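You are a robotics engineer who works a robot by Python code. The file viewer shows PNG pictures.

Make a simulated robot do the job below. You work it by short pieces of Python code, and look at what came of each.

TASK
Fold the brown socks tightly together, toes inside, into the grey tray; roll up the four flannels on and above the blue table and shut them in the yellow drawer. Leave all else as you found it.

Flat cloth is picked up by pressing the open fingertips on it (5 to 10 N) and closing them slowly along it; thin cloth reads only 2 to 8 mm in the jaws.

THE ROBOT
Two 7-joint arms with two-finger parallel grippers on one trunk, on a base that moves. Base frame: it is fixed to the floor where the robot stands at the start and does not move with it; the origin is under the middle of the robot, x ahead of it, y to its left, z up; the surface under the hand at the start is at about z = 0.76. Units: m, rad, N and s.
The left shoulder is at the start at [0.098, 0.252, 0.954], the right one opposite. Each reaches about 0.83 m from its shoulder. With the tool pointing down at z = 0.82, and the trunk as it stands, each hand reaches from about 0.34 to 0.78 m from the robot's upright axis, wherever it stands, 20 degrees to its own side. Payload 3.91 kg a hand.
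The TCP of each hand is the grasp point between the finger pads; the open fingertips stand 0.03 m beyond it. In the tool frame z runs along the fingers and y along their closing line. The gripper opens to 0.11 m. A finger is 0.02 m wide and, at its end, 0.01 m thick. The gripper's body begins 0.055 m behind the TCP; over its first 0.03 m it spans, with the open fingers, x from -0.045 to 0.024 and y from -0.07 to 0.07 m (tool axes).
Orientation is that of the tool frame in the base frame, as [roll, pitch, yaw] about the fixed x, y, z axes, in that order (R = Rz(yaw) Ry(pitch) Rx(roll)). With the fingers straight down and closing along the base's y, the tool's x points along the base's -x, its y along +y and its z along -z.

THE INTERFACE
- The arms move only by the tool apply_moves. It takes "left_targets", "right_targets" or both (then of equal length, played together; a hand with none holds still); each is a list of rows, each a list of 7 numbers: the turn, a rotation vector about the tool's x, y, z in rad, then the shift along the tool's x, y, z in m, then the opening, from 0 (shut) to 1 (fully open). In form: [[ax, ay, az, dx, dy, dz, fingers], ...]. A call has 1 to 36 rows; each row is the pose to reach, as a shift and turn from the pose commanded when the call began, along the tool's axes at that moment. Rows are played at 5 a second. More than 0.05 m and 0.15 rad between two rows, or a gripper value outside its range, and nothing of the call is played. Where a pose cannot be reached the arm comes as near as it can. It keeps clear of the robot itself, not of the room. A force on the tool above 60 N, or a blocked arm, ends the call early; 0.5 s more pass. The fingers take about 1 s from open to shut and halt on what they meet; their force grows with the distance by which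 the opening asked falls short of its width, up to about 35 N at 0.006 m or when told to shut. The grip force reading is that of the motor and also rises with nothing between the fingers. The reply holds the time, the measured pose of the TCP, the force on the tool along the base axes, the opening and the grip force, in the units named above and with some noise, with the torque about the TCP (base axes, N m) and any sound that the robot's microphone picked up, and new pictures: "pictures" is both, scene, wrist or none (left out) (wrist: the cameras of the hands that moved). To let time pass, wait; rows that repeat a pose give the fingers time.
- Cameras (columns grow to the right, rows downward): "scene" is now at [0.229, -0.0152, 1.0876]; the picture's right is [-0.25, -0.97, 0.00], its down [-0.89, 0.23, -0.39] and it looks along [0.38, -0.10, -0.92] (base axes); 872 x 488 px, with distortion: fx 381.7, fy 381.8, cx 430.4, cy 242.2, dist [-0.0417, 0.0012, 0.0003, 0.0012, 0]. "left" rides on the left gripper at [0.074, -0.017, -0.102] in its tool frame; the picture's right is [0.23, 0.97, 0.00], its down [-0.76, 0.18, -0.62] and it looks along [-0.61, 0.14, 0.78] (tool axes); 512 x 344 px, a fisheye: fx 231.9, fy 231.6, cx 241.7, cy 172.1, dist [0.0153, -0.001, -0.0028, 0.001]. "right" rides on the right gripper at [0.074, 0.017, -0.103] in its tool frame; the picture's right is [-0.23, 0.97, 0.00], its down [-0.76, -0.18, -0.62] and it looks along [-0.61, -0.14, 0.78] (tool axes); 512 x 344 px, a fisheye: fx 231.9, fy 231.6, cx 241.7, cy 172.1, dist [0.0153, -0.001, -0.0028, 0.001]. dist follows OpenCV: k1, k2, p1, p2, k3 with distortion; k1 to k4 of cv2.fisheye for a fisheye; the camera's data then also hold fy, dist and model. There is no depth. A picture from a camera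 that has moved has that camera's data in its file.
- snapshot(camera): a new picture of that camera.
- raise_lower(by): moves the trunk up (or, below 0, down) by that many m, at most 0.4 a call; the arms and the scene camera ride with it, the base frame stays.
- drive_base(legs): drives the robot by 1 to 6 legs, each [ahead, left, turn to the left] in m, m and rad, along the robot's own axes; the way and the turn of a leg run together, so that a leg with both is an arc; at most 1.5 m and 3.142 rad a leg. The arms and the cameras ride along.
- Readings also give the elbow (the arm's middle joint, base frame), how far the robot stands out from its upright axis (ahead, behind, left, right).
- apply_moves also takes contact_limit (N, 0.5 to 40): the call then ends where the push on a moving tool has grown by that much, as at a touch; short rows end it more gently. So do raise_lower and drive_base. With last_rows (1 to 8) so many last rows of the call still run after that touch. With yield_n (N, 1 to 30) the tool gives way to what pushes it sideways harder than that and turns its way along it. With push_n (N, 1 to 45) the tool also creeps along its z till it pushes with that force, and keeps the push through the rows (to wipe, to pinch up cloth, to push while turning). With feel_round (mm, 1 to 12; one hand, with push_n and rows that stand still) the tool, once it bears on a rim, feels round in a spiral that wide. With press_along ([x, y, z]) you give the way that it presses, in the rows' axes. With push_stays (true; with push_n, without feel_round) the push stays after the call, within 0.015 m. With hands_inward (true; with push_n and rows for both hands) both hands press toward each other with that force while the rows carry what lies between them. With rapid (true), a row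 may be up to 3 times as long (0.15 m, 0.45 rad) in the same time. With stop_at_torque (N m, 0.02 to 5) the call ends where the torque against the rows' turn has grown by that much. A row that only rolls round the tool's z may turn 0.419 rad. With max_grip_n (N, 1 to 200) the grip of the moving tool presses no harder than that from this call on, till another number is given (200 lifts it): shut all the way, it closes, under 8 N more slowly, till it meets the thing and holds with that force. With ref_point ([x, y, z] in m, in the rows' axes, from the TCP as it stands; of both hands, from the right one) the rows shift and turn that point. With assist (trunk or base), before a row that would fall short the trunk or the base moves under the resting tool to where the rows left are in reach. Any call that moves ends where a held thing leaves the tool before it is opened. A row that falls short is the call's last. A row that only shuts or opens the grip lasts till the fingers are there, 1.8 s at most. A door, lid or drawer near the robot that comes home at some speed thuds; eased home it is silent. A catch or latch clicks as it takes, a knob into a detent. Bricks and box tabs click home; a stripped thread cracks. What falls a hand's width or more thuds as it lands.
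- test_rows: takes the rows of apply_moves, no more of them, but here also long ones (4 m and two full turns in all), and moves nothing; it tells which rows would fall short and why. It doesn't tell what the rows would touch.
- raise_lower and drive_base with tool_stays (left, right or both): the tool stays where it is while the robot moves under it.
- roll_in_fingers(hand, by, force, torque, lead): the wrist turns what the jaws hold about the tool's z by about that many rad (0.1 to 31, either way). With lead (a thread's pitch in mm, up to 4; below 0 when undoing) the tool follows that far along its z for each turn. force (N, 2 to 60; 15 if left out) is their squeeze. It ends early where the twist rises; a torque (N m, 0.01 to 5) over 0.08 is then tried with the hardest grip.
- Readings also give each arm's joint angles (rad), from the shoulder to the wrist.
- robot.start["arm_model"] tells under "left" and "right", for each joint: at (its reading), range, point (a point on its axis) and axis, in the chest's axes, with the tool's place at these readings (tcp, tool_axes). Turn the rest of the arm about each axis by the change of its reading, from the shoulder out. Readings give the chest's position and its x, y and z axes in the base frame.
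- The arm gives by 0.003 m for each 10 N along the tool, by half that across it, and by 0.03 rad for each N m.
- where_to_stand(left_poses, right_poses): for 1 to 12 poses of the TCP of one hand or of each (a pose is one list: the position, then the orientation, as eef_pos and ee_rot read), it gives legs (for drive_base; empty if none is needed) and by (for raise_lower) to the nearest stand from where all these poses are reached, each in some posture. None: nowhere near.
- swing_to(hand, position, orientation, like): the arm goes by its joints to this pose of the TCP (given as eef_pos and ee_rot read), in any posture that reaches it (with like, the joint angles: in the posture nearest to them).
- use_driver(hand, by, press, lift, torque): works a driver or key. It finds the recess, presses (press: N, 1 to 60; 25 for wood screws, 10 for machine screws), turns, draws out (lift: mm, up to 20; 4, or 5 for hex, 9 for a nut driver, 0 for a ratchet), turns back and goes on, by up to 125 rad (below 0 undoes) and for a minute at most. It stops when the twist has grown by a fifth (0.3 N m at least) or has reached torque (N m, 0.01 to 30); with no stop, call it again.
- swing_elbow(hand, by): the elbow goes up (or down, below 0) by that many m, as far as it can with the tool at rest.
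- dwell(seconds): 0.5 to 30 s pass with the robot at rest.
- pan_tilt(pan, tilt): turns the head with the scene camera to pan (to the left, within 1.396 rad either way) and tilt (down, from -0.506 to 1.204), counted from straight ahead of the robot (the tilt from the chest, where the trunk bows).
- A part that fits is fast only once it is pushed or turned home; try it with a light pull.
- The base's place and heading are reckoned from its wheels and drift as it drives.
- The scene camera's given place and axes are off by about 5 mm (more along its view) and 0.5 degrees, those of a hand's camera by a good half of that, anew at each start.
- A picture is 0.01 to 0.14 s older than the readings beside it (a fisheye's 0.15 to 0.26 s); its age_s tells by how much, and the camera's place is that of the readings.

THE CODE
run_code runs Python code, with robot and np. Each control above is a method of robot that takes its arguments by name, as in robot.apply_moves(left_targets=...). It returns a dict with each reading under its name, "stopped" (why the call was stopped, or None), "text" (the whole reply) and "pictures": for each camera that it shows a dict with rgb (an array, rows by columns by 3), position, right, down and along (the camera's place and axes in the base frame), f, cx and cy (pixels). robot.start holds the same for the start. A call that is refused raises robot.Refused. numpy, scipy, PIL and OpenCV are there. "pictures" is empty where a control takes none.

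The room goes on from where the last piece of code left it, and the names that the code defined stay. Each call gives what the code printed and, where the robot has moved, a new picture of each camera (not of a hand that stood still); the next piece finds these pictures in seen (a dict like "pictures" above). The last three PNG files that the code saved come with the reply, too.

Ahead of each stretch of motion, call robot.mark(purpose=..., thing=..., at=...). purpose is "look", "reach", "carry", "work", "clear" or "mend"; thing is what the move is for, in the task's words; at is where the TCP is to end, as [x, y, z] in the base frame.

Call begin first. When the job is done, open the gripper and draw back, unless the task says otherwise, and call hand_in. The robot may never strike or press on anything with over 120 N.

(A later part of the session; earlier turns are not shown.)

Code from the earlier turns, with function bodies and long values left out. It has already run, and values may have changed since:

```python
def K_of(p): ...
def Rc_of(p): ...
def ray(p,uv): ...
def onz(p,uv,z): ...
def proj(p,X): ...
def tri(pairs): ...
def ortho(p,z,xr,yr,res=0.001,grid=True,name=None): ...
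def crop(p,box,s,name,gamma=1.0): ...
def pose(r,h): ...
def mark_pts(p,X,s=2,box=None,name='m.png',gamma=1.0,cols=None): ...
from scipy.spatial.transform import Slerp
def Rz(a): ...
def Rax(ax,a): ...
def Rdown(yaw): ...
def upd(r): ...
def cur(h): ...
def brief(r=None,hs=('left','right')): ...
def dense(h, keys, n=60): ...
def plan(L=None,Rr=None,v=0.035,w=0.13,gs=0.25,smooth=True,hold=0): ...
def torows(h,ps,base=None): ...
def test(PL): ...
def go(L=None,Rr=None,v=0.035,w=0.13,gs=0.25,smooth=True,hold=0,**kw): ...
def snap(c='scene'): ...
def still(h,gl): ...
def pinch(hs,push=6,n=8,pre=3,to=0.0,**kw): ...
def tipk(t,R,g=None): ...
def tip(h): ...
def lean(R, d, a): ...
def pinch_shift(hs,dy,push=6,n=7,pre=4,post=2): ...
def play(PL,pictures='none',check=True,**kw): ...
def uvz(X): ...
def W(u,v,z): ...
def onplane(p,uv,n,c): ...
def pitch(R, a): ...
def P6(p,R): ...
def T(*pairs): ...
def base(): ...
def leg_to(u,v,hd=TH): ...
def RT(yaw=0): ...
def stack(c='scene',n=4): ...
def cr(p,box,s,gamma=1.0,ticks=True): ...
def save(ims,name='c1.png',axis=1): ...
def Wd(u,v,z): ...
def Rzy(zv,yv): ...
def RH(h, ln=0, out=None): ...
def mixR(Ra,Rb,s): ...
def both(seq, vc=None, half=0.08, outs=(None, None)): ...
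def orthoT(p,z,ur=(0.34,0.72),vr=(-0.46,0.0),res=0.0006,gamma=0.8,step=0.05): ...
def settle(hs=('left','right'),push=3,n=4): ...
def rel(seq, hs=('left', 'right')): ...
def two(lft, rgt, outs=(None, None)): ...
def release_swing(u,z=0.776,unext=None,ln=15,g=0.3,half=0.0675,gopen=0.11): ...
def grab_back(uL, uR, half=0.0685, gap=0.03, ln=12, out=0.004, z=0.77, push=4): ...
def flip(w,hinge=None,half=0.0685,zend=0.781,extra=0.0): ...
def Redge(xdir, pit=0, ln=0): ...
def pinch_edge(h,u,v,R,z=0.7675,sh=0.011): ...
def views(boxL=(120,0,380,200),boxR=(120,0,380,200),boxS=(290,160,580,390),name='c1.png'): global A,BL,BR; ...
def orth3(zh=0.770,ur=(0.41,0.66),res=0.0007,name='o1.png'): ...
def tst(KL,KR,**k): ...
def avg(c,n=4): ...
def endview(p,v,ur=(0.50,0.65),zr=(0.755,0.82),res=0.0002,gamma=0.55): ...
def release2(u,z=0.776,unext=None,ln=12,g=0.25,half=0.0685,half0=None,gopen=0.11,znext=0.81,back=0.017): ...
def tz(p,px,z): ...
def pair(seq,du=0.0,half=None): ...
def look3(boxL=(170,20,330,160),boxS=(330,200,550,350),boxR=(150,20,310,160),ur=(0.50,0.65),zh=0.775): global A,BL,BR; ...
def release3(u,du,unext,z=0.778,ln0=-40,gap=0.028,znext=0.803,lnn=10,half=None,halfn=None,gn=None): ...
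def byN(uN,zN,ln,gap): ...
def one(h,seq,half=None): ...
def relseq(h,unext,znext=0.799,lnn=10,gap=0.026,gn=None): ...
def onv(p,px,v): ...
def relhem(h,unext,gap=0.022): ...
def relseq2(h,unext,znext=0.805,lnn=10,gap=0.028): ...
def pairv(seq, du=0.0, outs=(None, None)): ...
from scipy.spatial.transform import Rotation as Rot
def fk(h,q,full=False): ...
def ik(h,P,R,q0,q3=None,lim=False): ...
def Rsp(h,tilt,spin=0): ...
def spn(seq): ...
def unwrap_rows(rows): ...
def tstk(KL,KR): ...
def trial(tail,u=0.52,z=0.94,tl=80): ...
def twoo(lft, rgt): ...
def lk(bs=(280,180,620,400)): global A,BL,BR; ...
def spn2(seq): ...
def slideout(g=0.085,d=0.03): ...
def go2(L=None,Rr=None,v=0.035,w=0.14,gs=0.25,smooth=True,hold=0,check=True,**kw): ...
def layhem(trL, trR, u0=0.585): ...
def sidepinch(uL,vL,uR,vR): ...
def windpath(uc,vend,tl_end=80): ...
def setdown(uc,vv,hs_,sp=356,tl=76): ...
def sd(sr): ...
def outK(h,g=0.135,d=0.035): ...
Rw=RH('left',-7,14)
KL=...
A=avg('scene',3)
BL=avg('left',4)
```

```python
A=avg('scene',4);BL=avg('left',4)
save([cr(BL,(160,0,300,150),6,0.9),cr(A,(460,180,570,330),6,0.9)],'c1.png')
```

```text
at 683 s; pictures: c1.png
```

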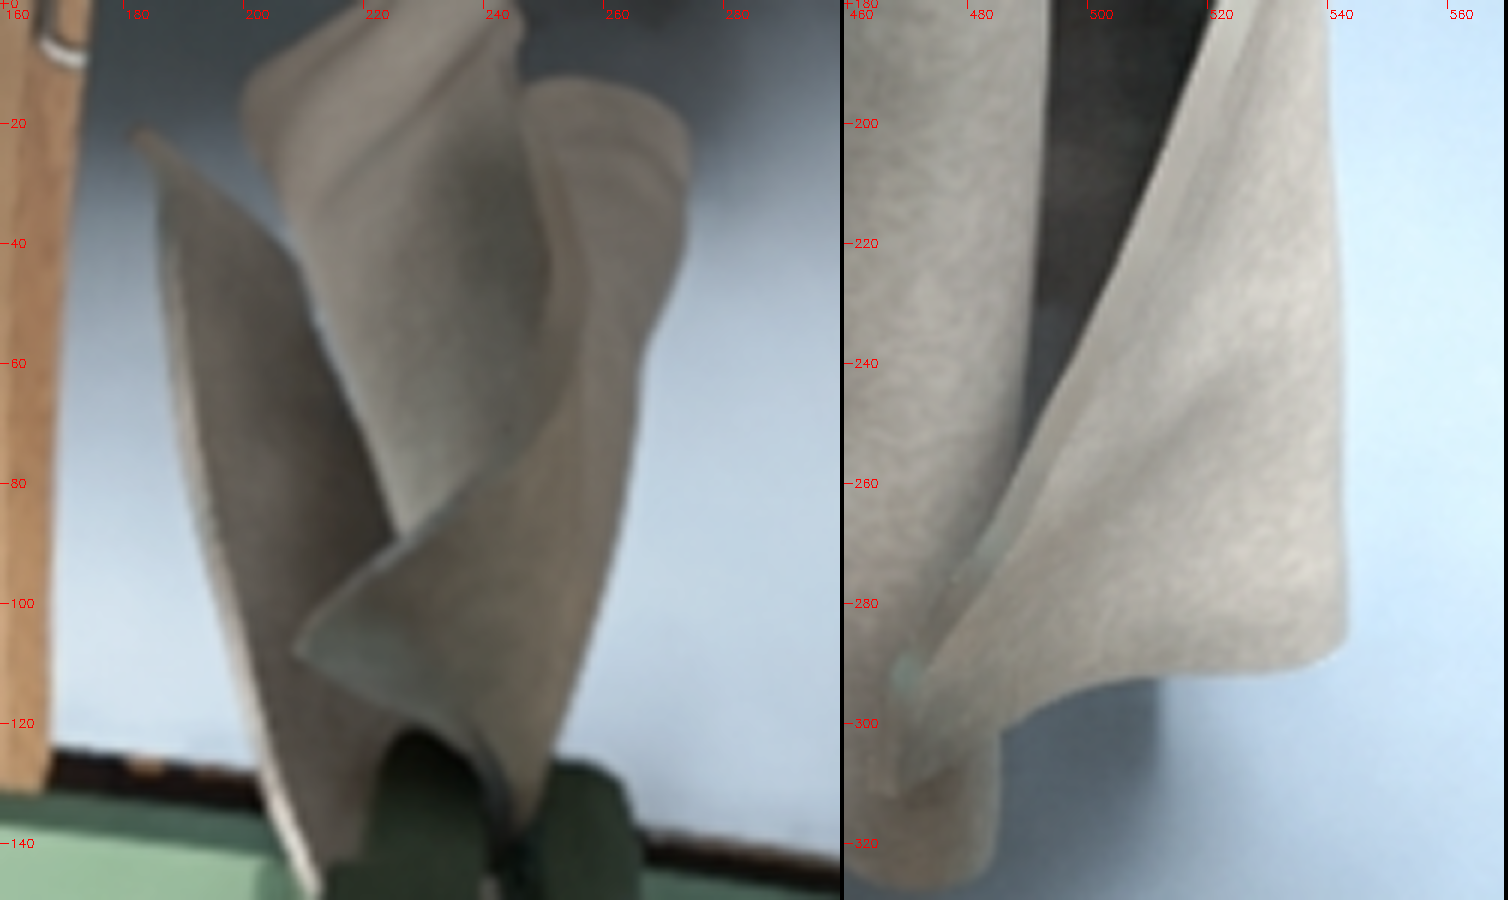

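```python
A=avg('scene',4);BL=avg('left',4)
save([cr(BL,(160,0,300,150),6,0.9),cr(A,(410,60,570,330),3.4,0.9)],'c1.png')
print(T((A,(465,311)),(BL,(181,22))))
# edge curve: match scene points to the left camera's edge polyline
eL=np.array([(181,22),(186,32),(187,45),(189,62),(193,85),(199,110),(205,130),(212,149)],float)
tt=np.linspace(0,len(eL)-1,200);eLd=np.stack([np.interp(tt,np.arange(len(eL)),eL[:,i]) for i in(0,1)],1)
for ps in [(469,291),(481,273),(492,252),(503,228),(515,200)]:
    best=min(((sum(np.abs(e).sum() for e in T((A,ps),(BL,tuple(q)))[1]),tuple(q)) for q in eLd[::2]),key=lambda x:x[0])
    print(ps,np.round(best[1]),T((A,ps),(BL,best[1]))[0])
```

```text
(array([ 0.404 , -0.2388,  0.916 ]), [array([-1.6,  0.6]), array([0.2, 1.2])])
(469, 291) [186.  32.] [ 0.4131 -0.2425  0.9342]
(481, 273) [187.  46.] [ 0.4183 -0.251   0.9526]
(492, 252) [189.  60.] [ 0.4239 -0.2577  0.9725]
(503, 228) [192.  77.] [ 0.4303 -0.2642  0.9932]
(515, 200) [196.  98.] [ 0.4377 -0.2707  1.015 ]
at 685 s; pictures: c1.png
```

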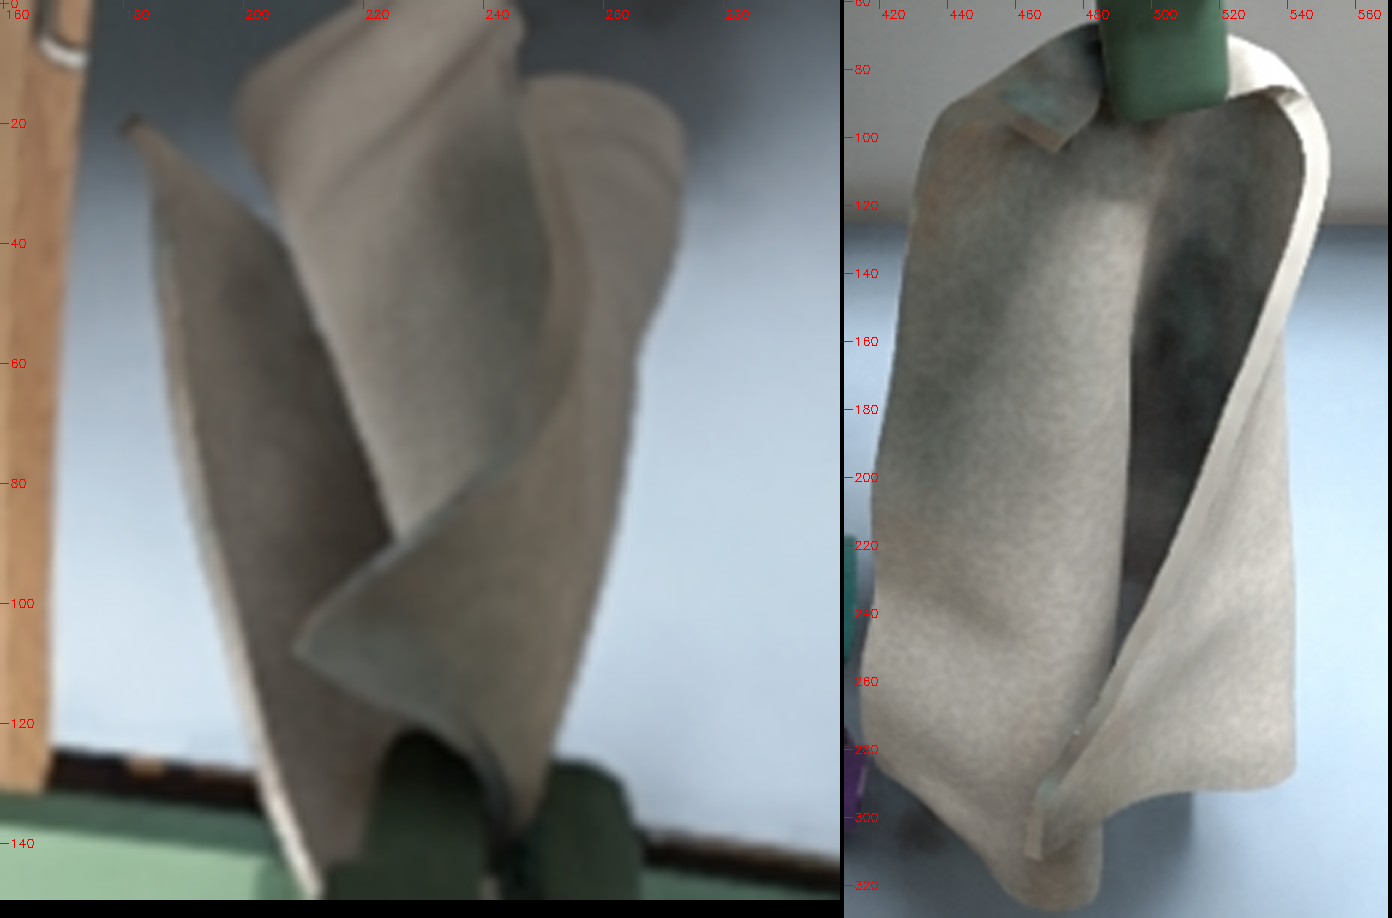

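```python
print(T((A,(541,287)),(BL,(272,22))),T((A,(505,294)),(BL,(205,38))))
tl=tip('left');Rl=cur('left')[1];print(uvz(tl))
E=W(0.419,-0.253,0.950);Eup=W(0.4303,-0.2642,0.9932)-W(0.4131,-0.2425,0.9342);Eup/=np.linalg.norm(Eup)
din=Wd(0.85,-0.5,0)
for yaw_,tgt in((60,(0.53,-0.29,1.075)),(75,(0.52,-0.29,1.075))):
    Q=Rz(yaw_);t2=W(*tgt);E2=t2+Q@(E-tl);x=Q@Eup;z=Rz(15)@Q@din;z-=x*(z@x);z/=np.linalg.norm(z);Rg=np.stack([x,np.cross(z,x),z],1)
    print(yaw_,uvz(E2),np.round(uvz(z),2))
    KL=[tipk((tl+t2)/2,Rz(yaw_/2)@Rl,0),tipk(t2,Q@Rl,0),tipk(t2,Q@Rl,0)]
    Rm=Slerp([0,1],Rot.from_matrix([cur('right')[1],Rg]))(0.6).as_matrix()
    KR=[tipk(W(0.45,-0.46,0.92),Rm,0.35),tipk(E2-z*0.05,Rg,0.40),tipk(E2+z*0.02,Rg,0.40)]
    print(tstk(KL,KR))
```

```text
(array([ 0.5233, -0.3036,  0.7783]), [array([-40.1,  -2.9]), array([-12.9,  24.8])]) (array([ 0.4338, -0.2728,  0.8905]), [array([-9.1,  3.4]), array([0.3, 6.9])])
[ 0.4725 -0.256   1.0747]
60 [ 0.5007 -0.3348  0.9503] [ 0.61  0.72 -0.33]
right hand would fall short: row 2 (row 2: joint 4 at its end (1 is at the shoulder); short by 0.013 m and 0.07 rad; another posture of the arm reaches the last pose; with assist the robot looks for a place from which the rows are in reach)
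75 [ 0.5033 -0.3409  0.9503] [ 0.4   0.86 -0.33]
every row is in reach
at 685 s; pictures: scene
```

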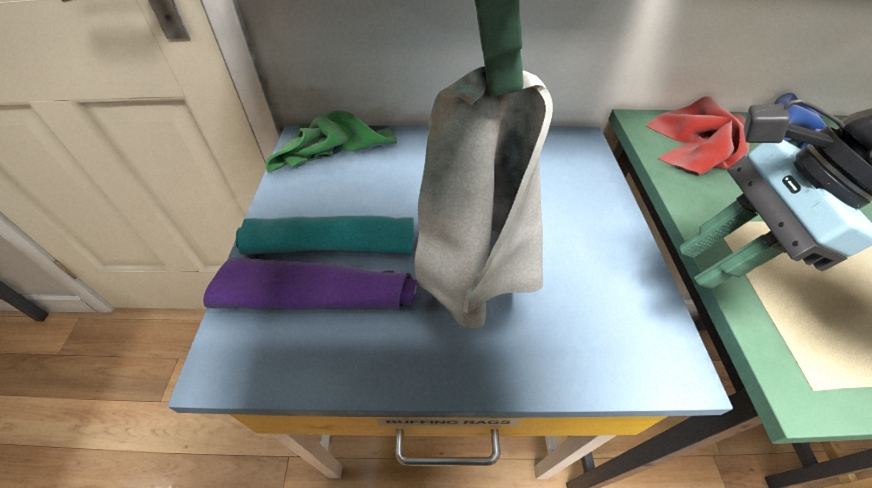

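```python
KL=[tipk((tl+t2)/2,Rz(37.5)@Rl,0),tipk(t2,Q@Rl,0)]
KR=[tipk(W(0.47,-0.46,0.925),Rm,0.35),tipk(E2-z*0.06,Rg,0.40)]
robot.mark(purpose="reach",thing="second corner of the white flannel",at=list(E2-z*0.006))
go2(KL,KR,v=0.025,w=0.10);brief()
for _ in range(2): A=avg('scene',2);BL=avg('left',2);BR=avg('right',2)
save([cr(BL,(140,0,340,170),3.5,0.9),cr(BR,(140,0,340,200),3.5,0.9)],'c1.png');save([cr(A,(440,20,740,340),3,1.0)],'a.png')
```

```text
t 688.8 stopped None
  left [0.576, -0.1278, 1.0996] [3.054, 0.239, -3.129] F [0.3, 0.1, -0.2] gap 0.0039 gF 35.1 q [2.574, -0.066, -1.347, 1.265, 1.669, -1.836, 1.08]
  right [0.5693, -0.2584, 0.9786] [-2.471, -1.131, 0.717] F [-1.1, -0.2, -0.1] gap 0.0448 gF 0.0 q [2.321, 1.45, -1.752, 2.311, -0.88, 0.414, -0.454]
  >> left joints allow a turn about the tool's z of: [4.014, -1.92]
  >> right joints allow a turn about the tool's z of: [3.665, -2.618]
at 689 s; pictures: scene, right, left, c1.png, a.png
```

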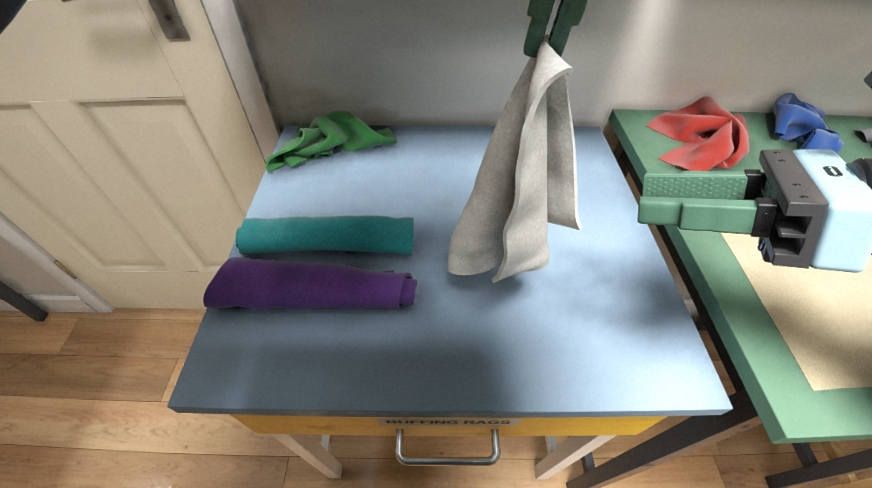

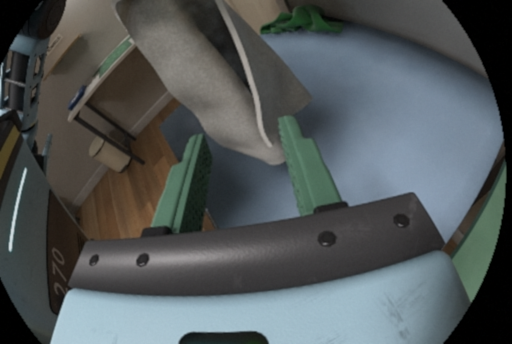

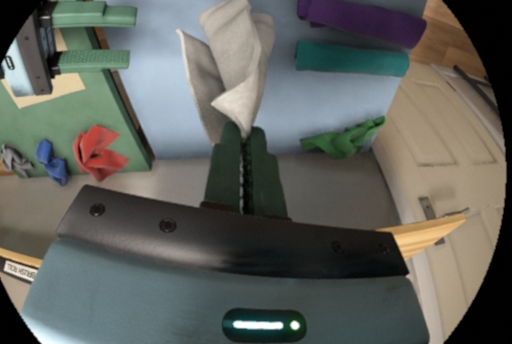

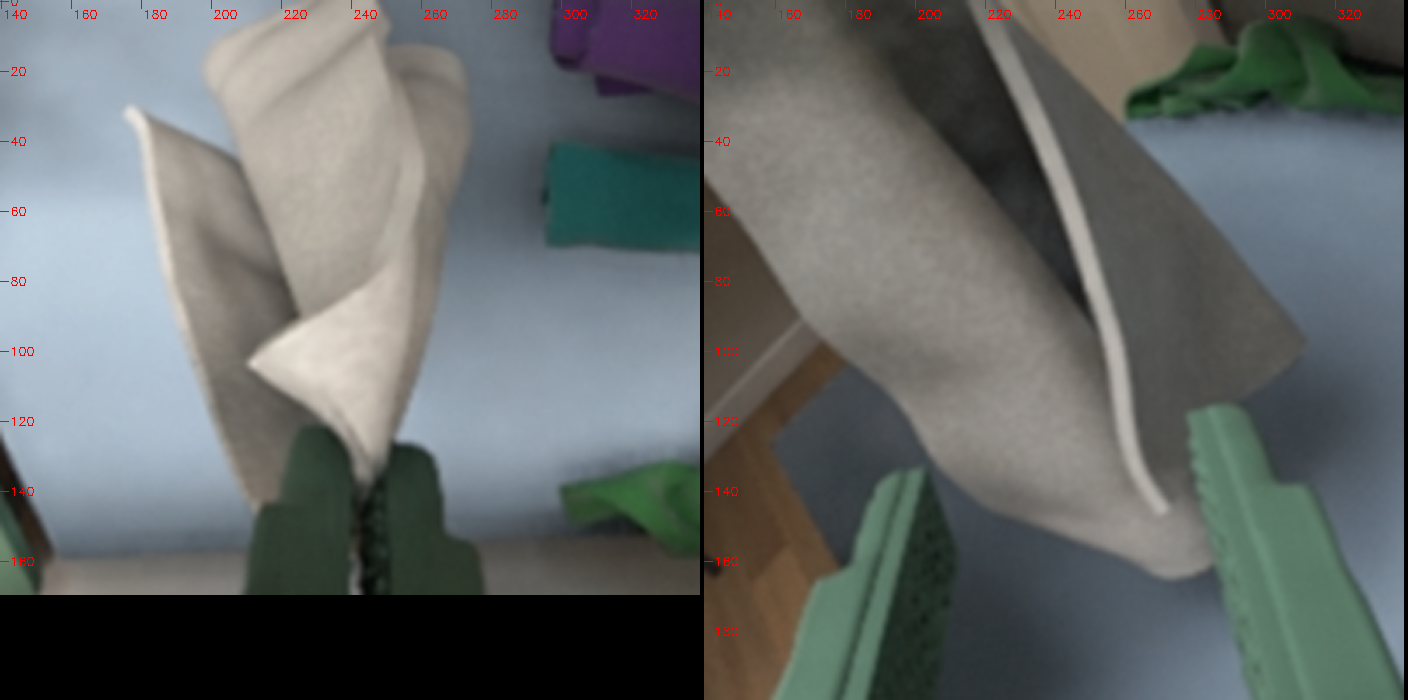

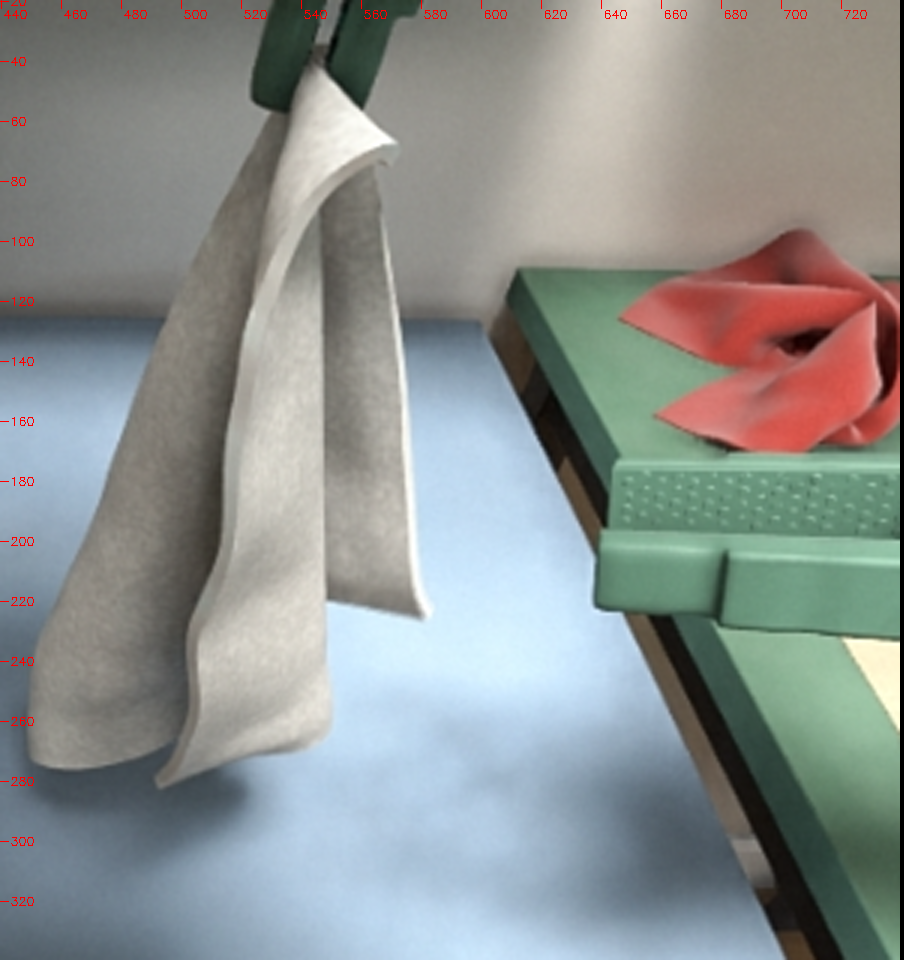

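```python
print(T((A,(582,225)),(BL,(176,31)),(BR,(271,145))))
def curve(p1,pts1,p2,poly2):
    e=np.array(poly2,float);tt=np.linspace(0,len(e)-1,150);ed=np.stack([np.interp(tt,np.arange(len(e)),e[:,i]) for i in(0,1)],1);out=[]
    for ps in pts1:
        best=min(((sum(np.abs(x).sum() for x in T((p1,ps),(p2,tuple(q)))[1]),tuple(q)) for q in ed),key=lambda x:x[0])
        X=T((p1,ps),(p2,best[1]))[0];out.append(X);print(ps,np.round(best[1]),X)
    return out
C=curve(BR,[(262,130),(258,105),(251,80),(242,55),(231,28)],BL,[(176,31),(181,38),(184,55),(188,80),(195,105),(203,125),(213,143)])
print(T((BR,(311,99)),(A,(452,272))),T((BR,(311,99)),(BL,(272,20))))
print(uvz(tip('right')),uvz(tip('left')))
```

```text
(array([ 0.4979, -0.3621,  0.9154]), [array([-1.5,  4.9]), array([-2.7,  3.1]), array([-1.9, -2.7])])
(262, 130) [181.  38.] [ 0.5012 -0.3522  0.9232]
(258, 105) [184.  52.] [ 0.512  -0.3471  0.9441]
(251, 80) [186.  67.] [ 0.5202 -0.3423  0.9655]
(242, 55) [189.  83.] [ 0.5268 -0.3375  0.9864]
(231, 28) [194. 101.] [ 0.5338 -0.3309  1.008 ]
(array([ 0.6075, -0.2374,  0.7477]), [array([-5.7, 18.2]), array([ -3.5, -23.2])]) (array([ 0.5721, -0.2468,  0.7933]), [array([-23.5,  17.6]), array([-9.1, 25.9])])
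[ 0.4791 -0.3913  0.9699] [ 0.52   -0.2902  1.0744]
at 689 s; pictures: none, as the robot has not moved
```

```python
E2=W(0.514,-0.346,0.949);x=Wd(0.37,0.23,0.90);x/=np.linalg.norm(x);z=Wd(0.45,0.84,-0.33);z-=x*(z@x);z/=np.linalg.norm(z);Rg=np.stack([x,np.cross(z,x),z],1)
KR=[tipk(E2-z*0.02,Rg,0.30),tipk(E2+z*0.019+Rg[:,1]*0.002,Rg,0.28)]
robot.mark(purpose="reach",thing="second corner of the white flannel",at=list(KR[-1][0]))
go2(None,KR,v=0.016)
BR=avg('right',2);save([cr(BR,(140,0,340,200),3.5,0.9)],'c0.png')
go(None,[(cur('right')[0],cur('right')[1],0.0)],gs=0.06,hold=2);brief()
A=avg('scene',2);BL=avg('left',2);BR=avg('right',2)
save([cr(BL,(140,0,340,170),3.5,0.9),cr(BR,(140,0,340,200),3.5,0.9)],'c1.png');save([cr(A,(440,20,740,340),3,1.0)],'a.png')
```

```text
t 693.9 stopped None
  left [0.5758, -0.1277, 1.0998] [3.054, 0.237, -3.131] F [0.2, 0.2, -0.3] gap 0.0039 gF 35.0 q [2.583, -0.065, -1.358, 1.264, 1.681, -1.829, 1.077]
  right [0.5938, -0.1878, 0.9509] [-2.648, -1.117, 0.852] F [-1.2, -0.3, 0.0] gap 0.0031 gF 35.0 q [2.468, 1.157, -1.997, 2.234, -1.374, 0.215, 0.033]
  >> right joints allow a turn about the tool's z of: [5.411, -3.142]
at 694 s; pictures: scene, right, c0.png, c1.png, a.png
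```

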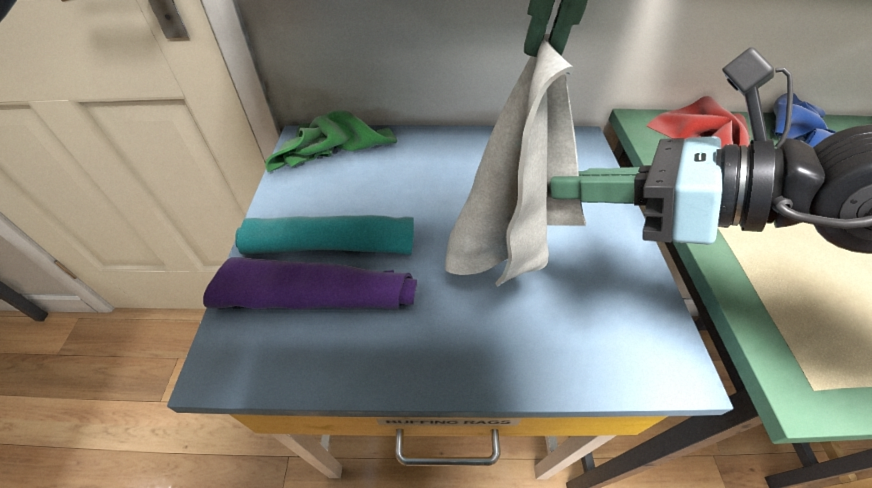

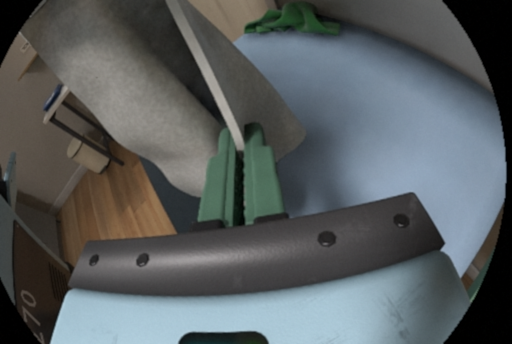

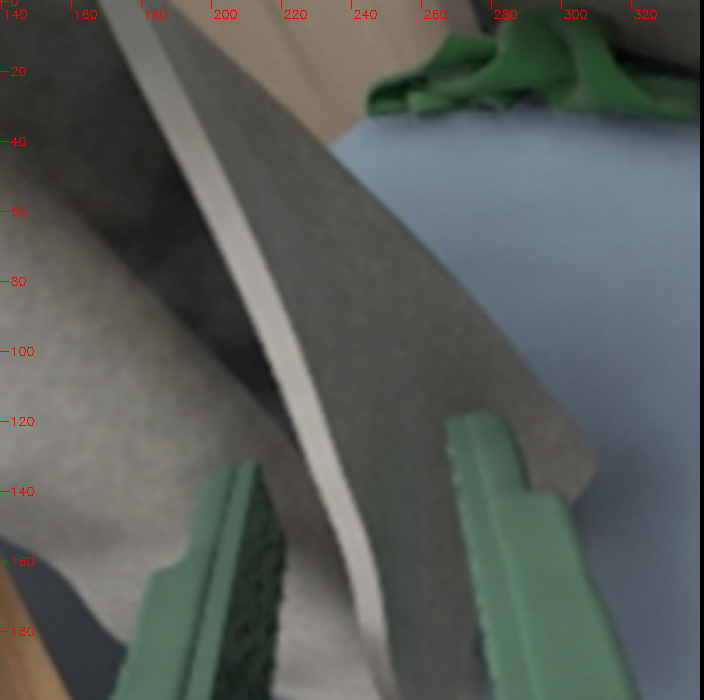

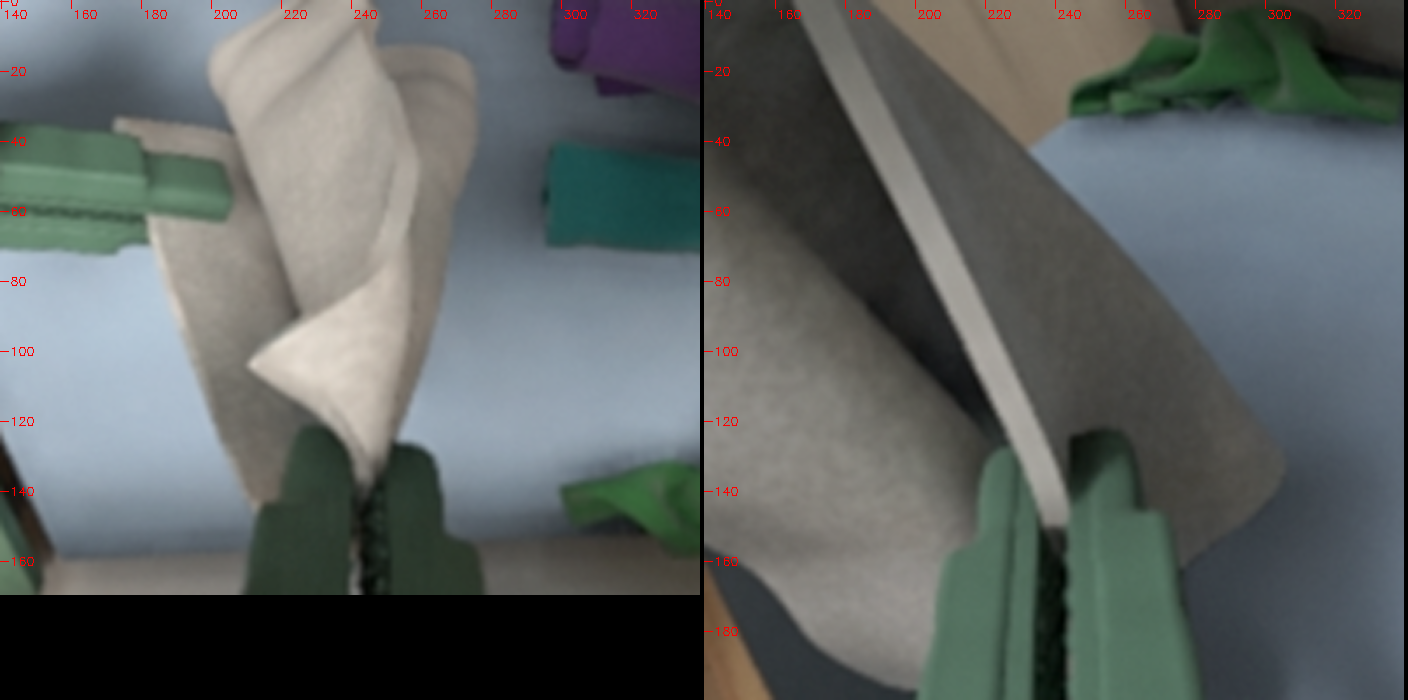

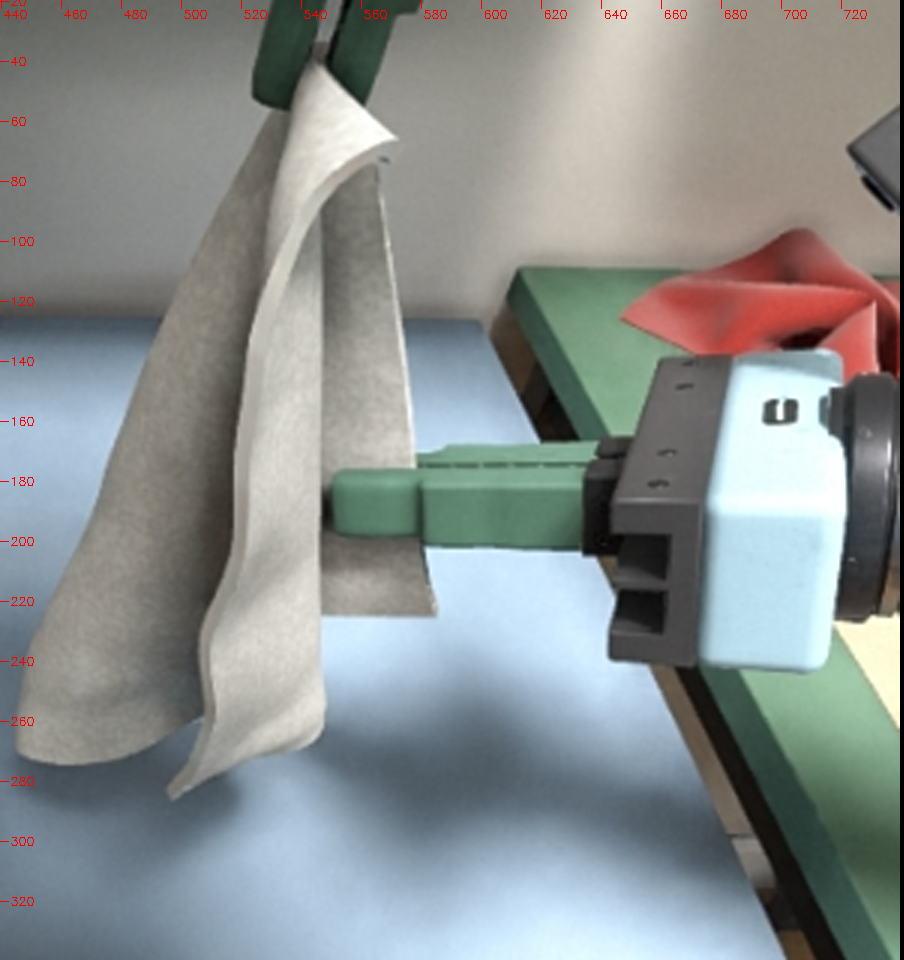

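```python
VC=-0.335;hf=0.079
def mid(R0,R1,k): return Slerp([0,1],Rot.from_matrix([R0,R1]))(k).as_matrix()
Rl=cur('left')[1];Rr=cur('right')[1]
KL=[tipk(W(0.495,-0.268,1.055),mid(Rl,RH('left',0),0.5),0),tipk(W(0.44,VC+hf,1.02),RH('left',0),0)]
KR=[tipk(W(0.495,-0.388,0.975),mid(Rr,RH('right',0),0.5),0),tipk(W(0.44,VC-hf,1.016),RH('right',0),0)]
robot.mark(purpose="work",thing="white flannel",at=list(W(0.44,VC,1.045)))
go2(KL,KR,v=0.025,w=0.12);brief()
for _ in range(2): A=avg('scene',2);BL=avg('left',2);BR=avg('right',2)
save([cr(BL,(140,0,340,200),3.5,0.9),cr(BR,(140,0,340,200),3.5,0.9)],'c1.png')
```

```text
t 696.8 stopped None
  left [0.4947, -0.1152, 1.046] [-3.14, 0.108, 1.869] F [1.2, -3.3, 0.2] gap 0.0039 gF 35.2 q [2.403, 0.133, -1.267, 1.653, 1.857, -1.766, 0.028]
  right [0.5429, -0.2729, 1.0421] [3.138, -0.227, 1.866] F [-0.8, 2.8, -0.6] gap 0.0028 gF 34.9 q [2.667, 0.967, -1.592, 2.047, -1.028, 1.58, -0.424]
  >> left joints allow a turn about the tool's z of: [2.967, -3.142]
  >> right joints allow a turn about the tool's z of: [3.491, -2.618]
at 697 s; pictures: scene, right, left, c1.png
```

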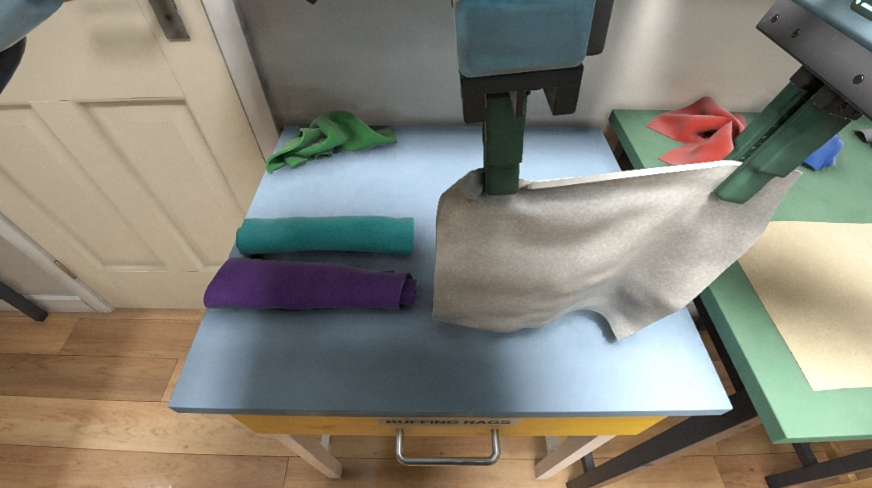

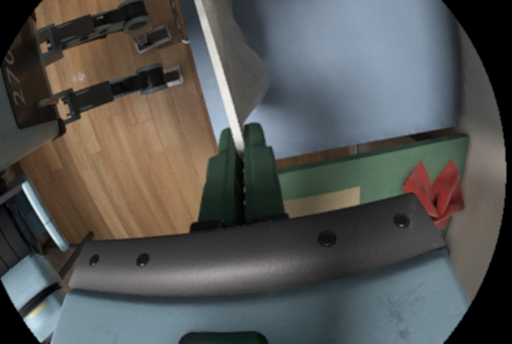

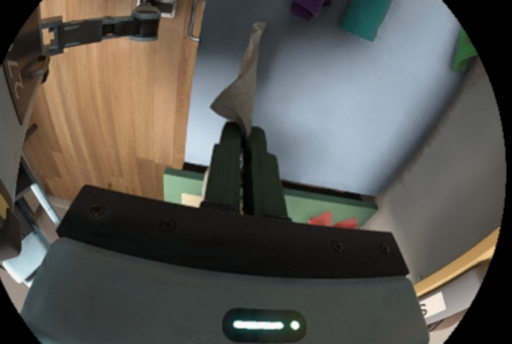

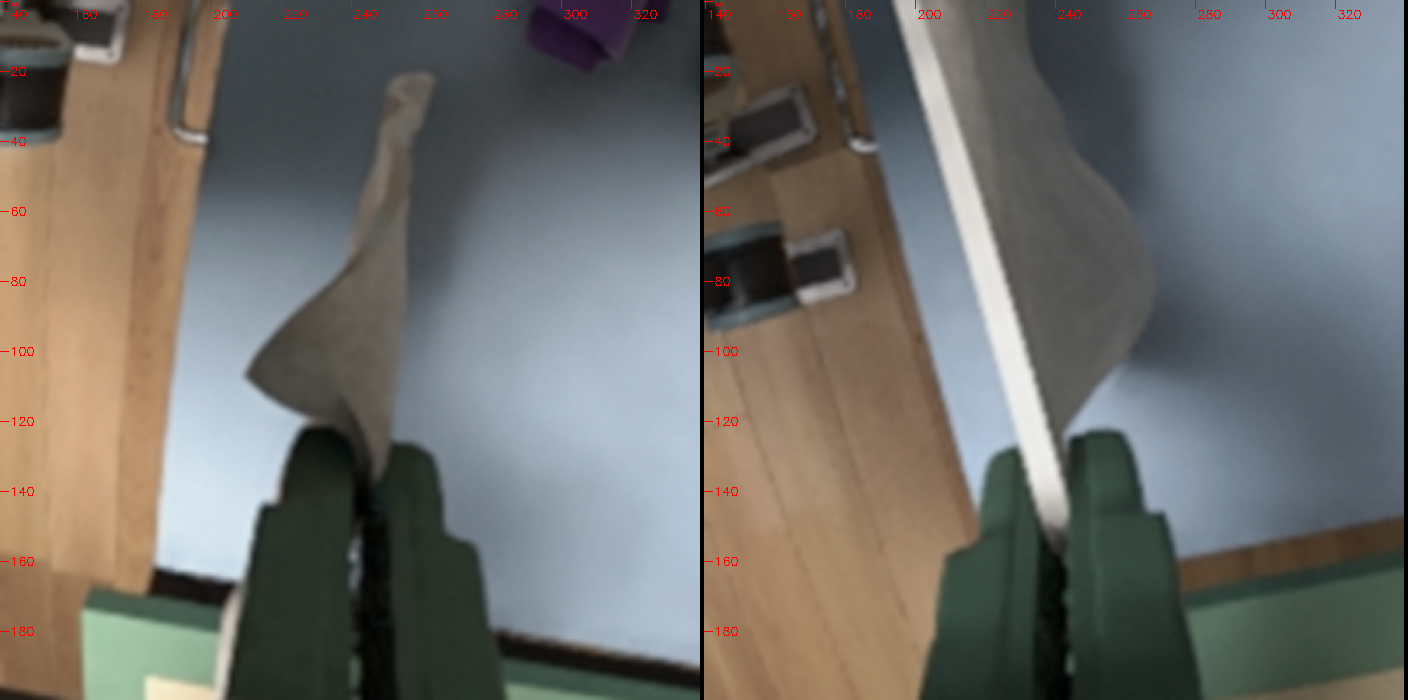

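```python
hf=0.076;dz=-0.007
def pw(seq,oL=14,oR=2): return twoo([(s[0],VC+hf,s[1],s[2],s[3],oL) for s in seq],[(s[0],VC-hf,s[1]+dz,s[2],s[3],oR) for s in seq])
seq=[(0.39,1.012,0,0),(0.34,1.0,0,0),(0.31,0.978,2,0),(0.315,0.958,3,0),(0.36,0.955,0,0),(0.44,0.956,-4,0),(0.52,0.958,-8,0),(0.585,0.960,-12,0)]
KL,KR=pw(seq);print(tst(KL,KR))
robot.mark(purpose="work",thing="white flannel",at=list(W(0.58,VC,0.985)))
go2(KL,KR,v=0.025);brief()
A=avg('scene',3);BL=avg('left',3);BR=avg('right',3)
save([cr(BL,(130,0,380,240),2.8,0.9),cr(BR,(110,0,360,240),2.8,0.9)],'c1.png');save([cr(A,(380,60,740,340),3.5,1.0)],'a.png')
```

```text
(14, 'every row is in reach')
t 704.3 stopped None
  left [0.6281, -0.0709, 0.9844] [2.927, 0.237, 1.817] F [0.1, 0.1, -0.3] gap 0.0039 gF 34.8 q [2.271, 0.175, -1.361, 1.436, 1.532, -1.518, -0.328]
  right [0.6748, -0.2241, 0.9771] [2.937, -0.036, 1.874] F [-0.1, -0.1, -0.5] gap 0.0028 gF 34.7 q [2.416, 0.733, -1.567, 1.74, -1.501, 1.574, -0.557]
  >> left joints allow a turn about the tool's z of: [2.618, -3.316]
  >> right joints allow a turn about the tool's z of: [3.491, -2.443]
at 705 s; pictures: scene, right, left, c1.png, a.png
```

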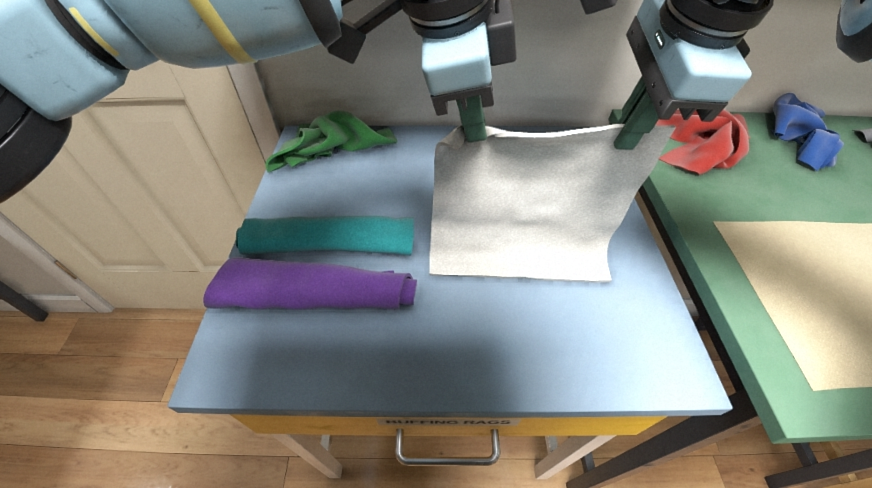

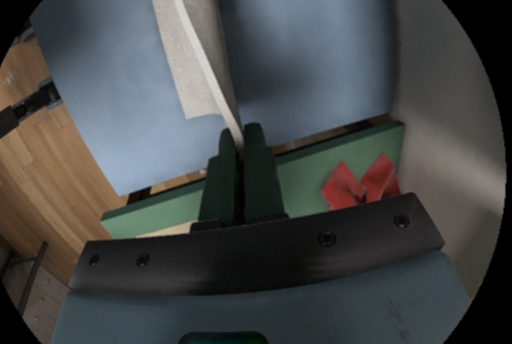

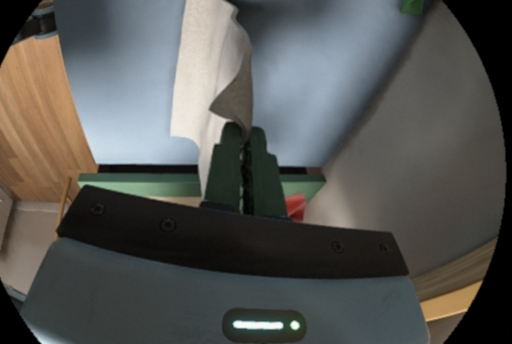

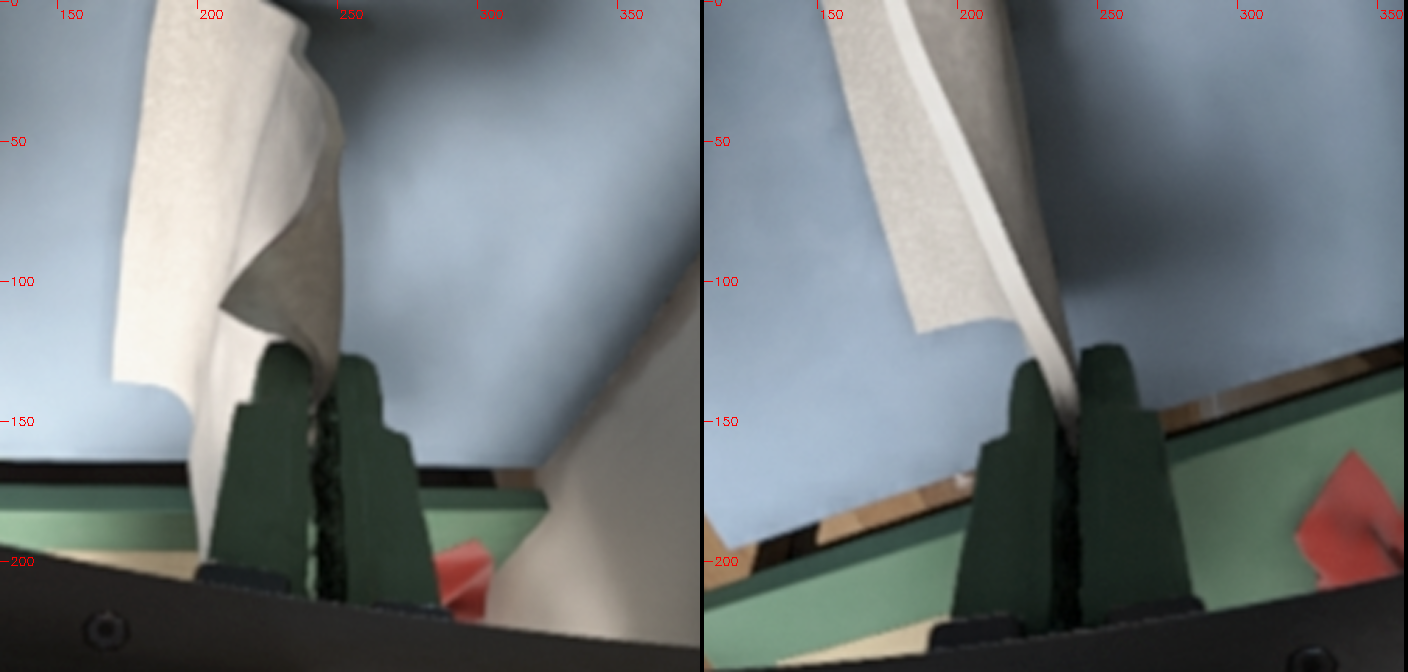

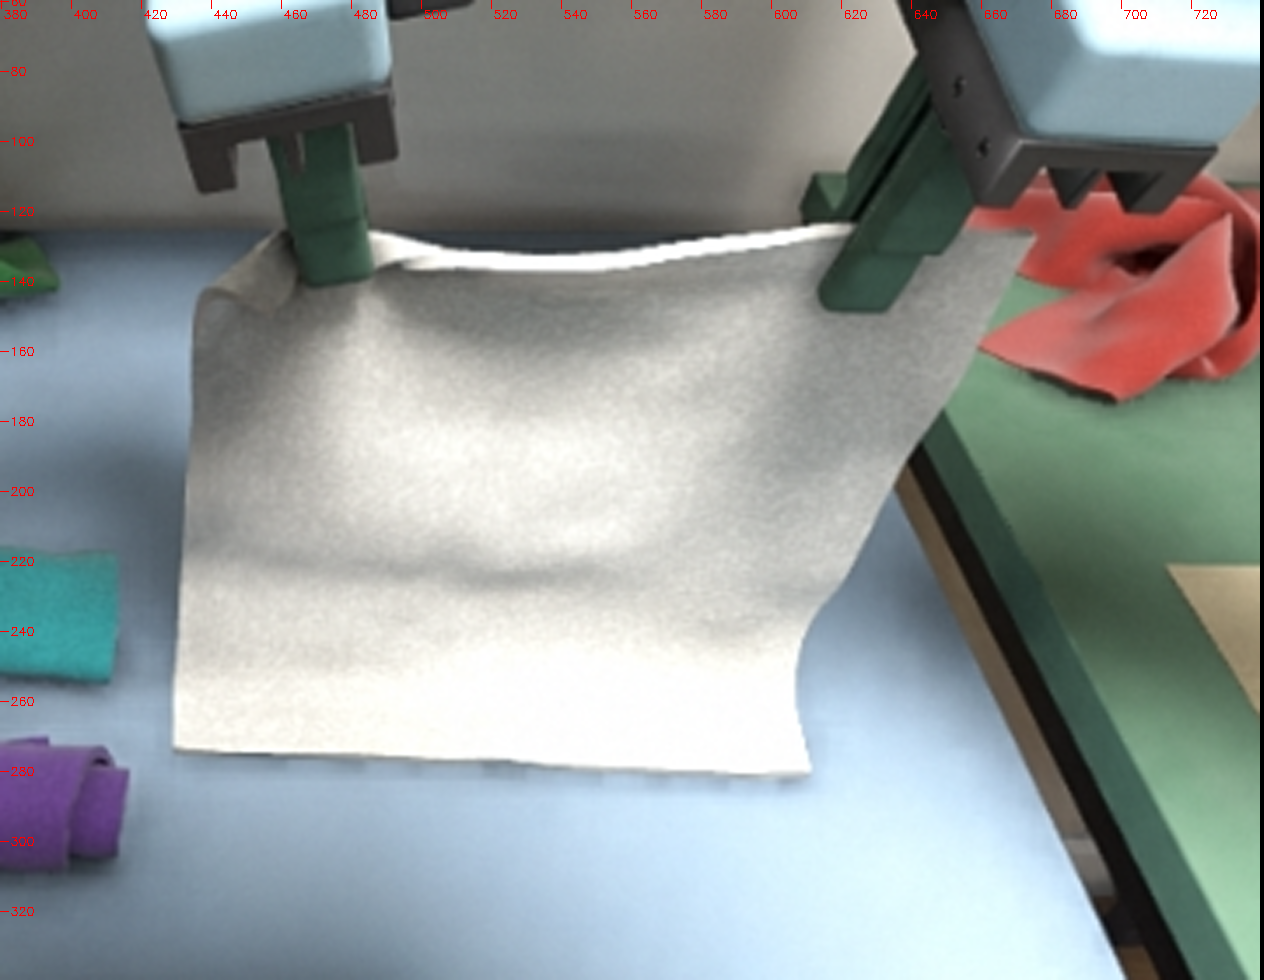

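```python
print(tz(A,(429,273),0.771),tz(A,(611,280),0.771),tz(BL,(169,135),0.765),tz(BR,(185,118),0.765),uvz(tip('left')),uvz(tip('right')))
```

```text
[ 0.546  -0.2081  0.771 ] [ 0.5351 -0.4576  0.771 ] [ 0.5271 -0.4499  0.765 ] [ 0.5275 -0.4471  0.765 ] [ 0.5852 -0.2577  0.9597] [ 0.5851 -0.4106  0.9517]
at 705 s; pictures: none, as the robot has not moved
```

```python
L,R=layhem(0.043,0.056);print(np.round(R,3))
KL,KR=two(L,R,outs=(14,2))
KL+=[tipk(W(0.515,-0.228,0.835),Rsp('left',8,25),0.29),tipk(W(0.561,-0.218,0.805),Rsp('left',8,0),0.29)]
KR+=[tipk(W(0.505,-0.436,0.835),Rsp('right',10,25),0.29),tipk(W(0.549,-0.441,0.805),Rsp('right',10,0),0.29)]
print(tst(KL,KR))
robot.mark(purpose="work",thing="white flannel",at=list(W(0.41,VC,0.81)))
go2(KL[:8],KR[:8],v=0.016,gs=0.08)
robot.mark(purpose="reach",thing="side edges of the white flannel",at=list(W(0.555,VC,0.83)))
go2(KL[8:],KR[8:],v=0.03);brief()
def lkw(bs,gm=0.9):
    global A,BL,BR
    A=avg('scene',3);BL=avg('left',3);BR=avg('right',3)
    save([cr(BL,(130,0,380,240),2.8,gm),cr(BR,(110,0,360,240),2.8,gm)],'c1.png');save([cr(A,bs,3.5,gm+0.1)],'a.png')
lkw((380,160,740,420))
vr=(VC-0.15,VC+0.15);ur=(0.34,0.62)
save([orthoT(BL,0.770,ur,vr,0.0006,0.9,0.02),orthoT(A,0.776,ur,vr,0.0006,1.0,0.02),orthoT(BR,0.770,ur,vr,0.0006,0.9,0.02)],'o1.png')
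```

```text
[[  0.549  -0.411   0.944 -11.      0.   ]
 [  0.502  -0.411   0.92   -9.      0.   ]
 [  0.471  -0.411   0.894  -6.      0.   ]
 [  0.434  -0.411   0.852  -4.      0.   ]
 [  0.408  -0.411   0.812  -3.      0.   ]
 [  0.394  -0.411   0.787  -4.      0.   ]
 [  0.392  -0.411   0.785  -4.      0.14 ]
 [  0.396  -0.411   0.8    -3.      0.24 ]
 [  0.419  -0.415   0.826   0.      0.27 ]]
(23, 'every row is in reach')
t 713.3 stopped None
  left [0.5996, -0.0406, 0.8305] [3.007, 0.002, 0.297] F [0.2, 0.2, -0.1] gap 0.0302 gF 0.0 q [2.072, 0.232, -1.538, 1.454, 1.539, -1.452, -1.929]
  right [0.6546, -0.2649, 0.8302] [2.967, -0.002, -2.84] F [0.1, 0.3, -0.2] gap 0.0328 gF 0.2 q [2.143, 0.88, -1.641, 1.78, -1.482, 1.363, -2.255]
  >> left joints allow a turn about the tool's z of: [1.047, -4.887]
  >> right joints allow a turn about the tool's z of: [5.236, -0.698]
at 713 s; pictures: scene, right, left, c1.png, a.png, o1.png
```

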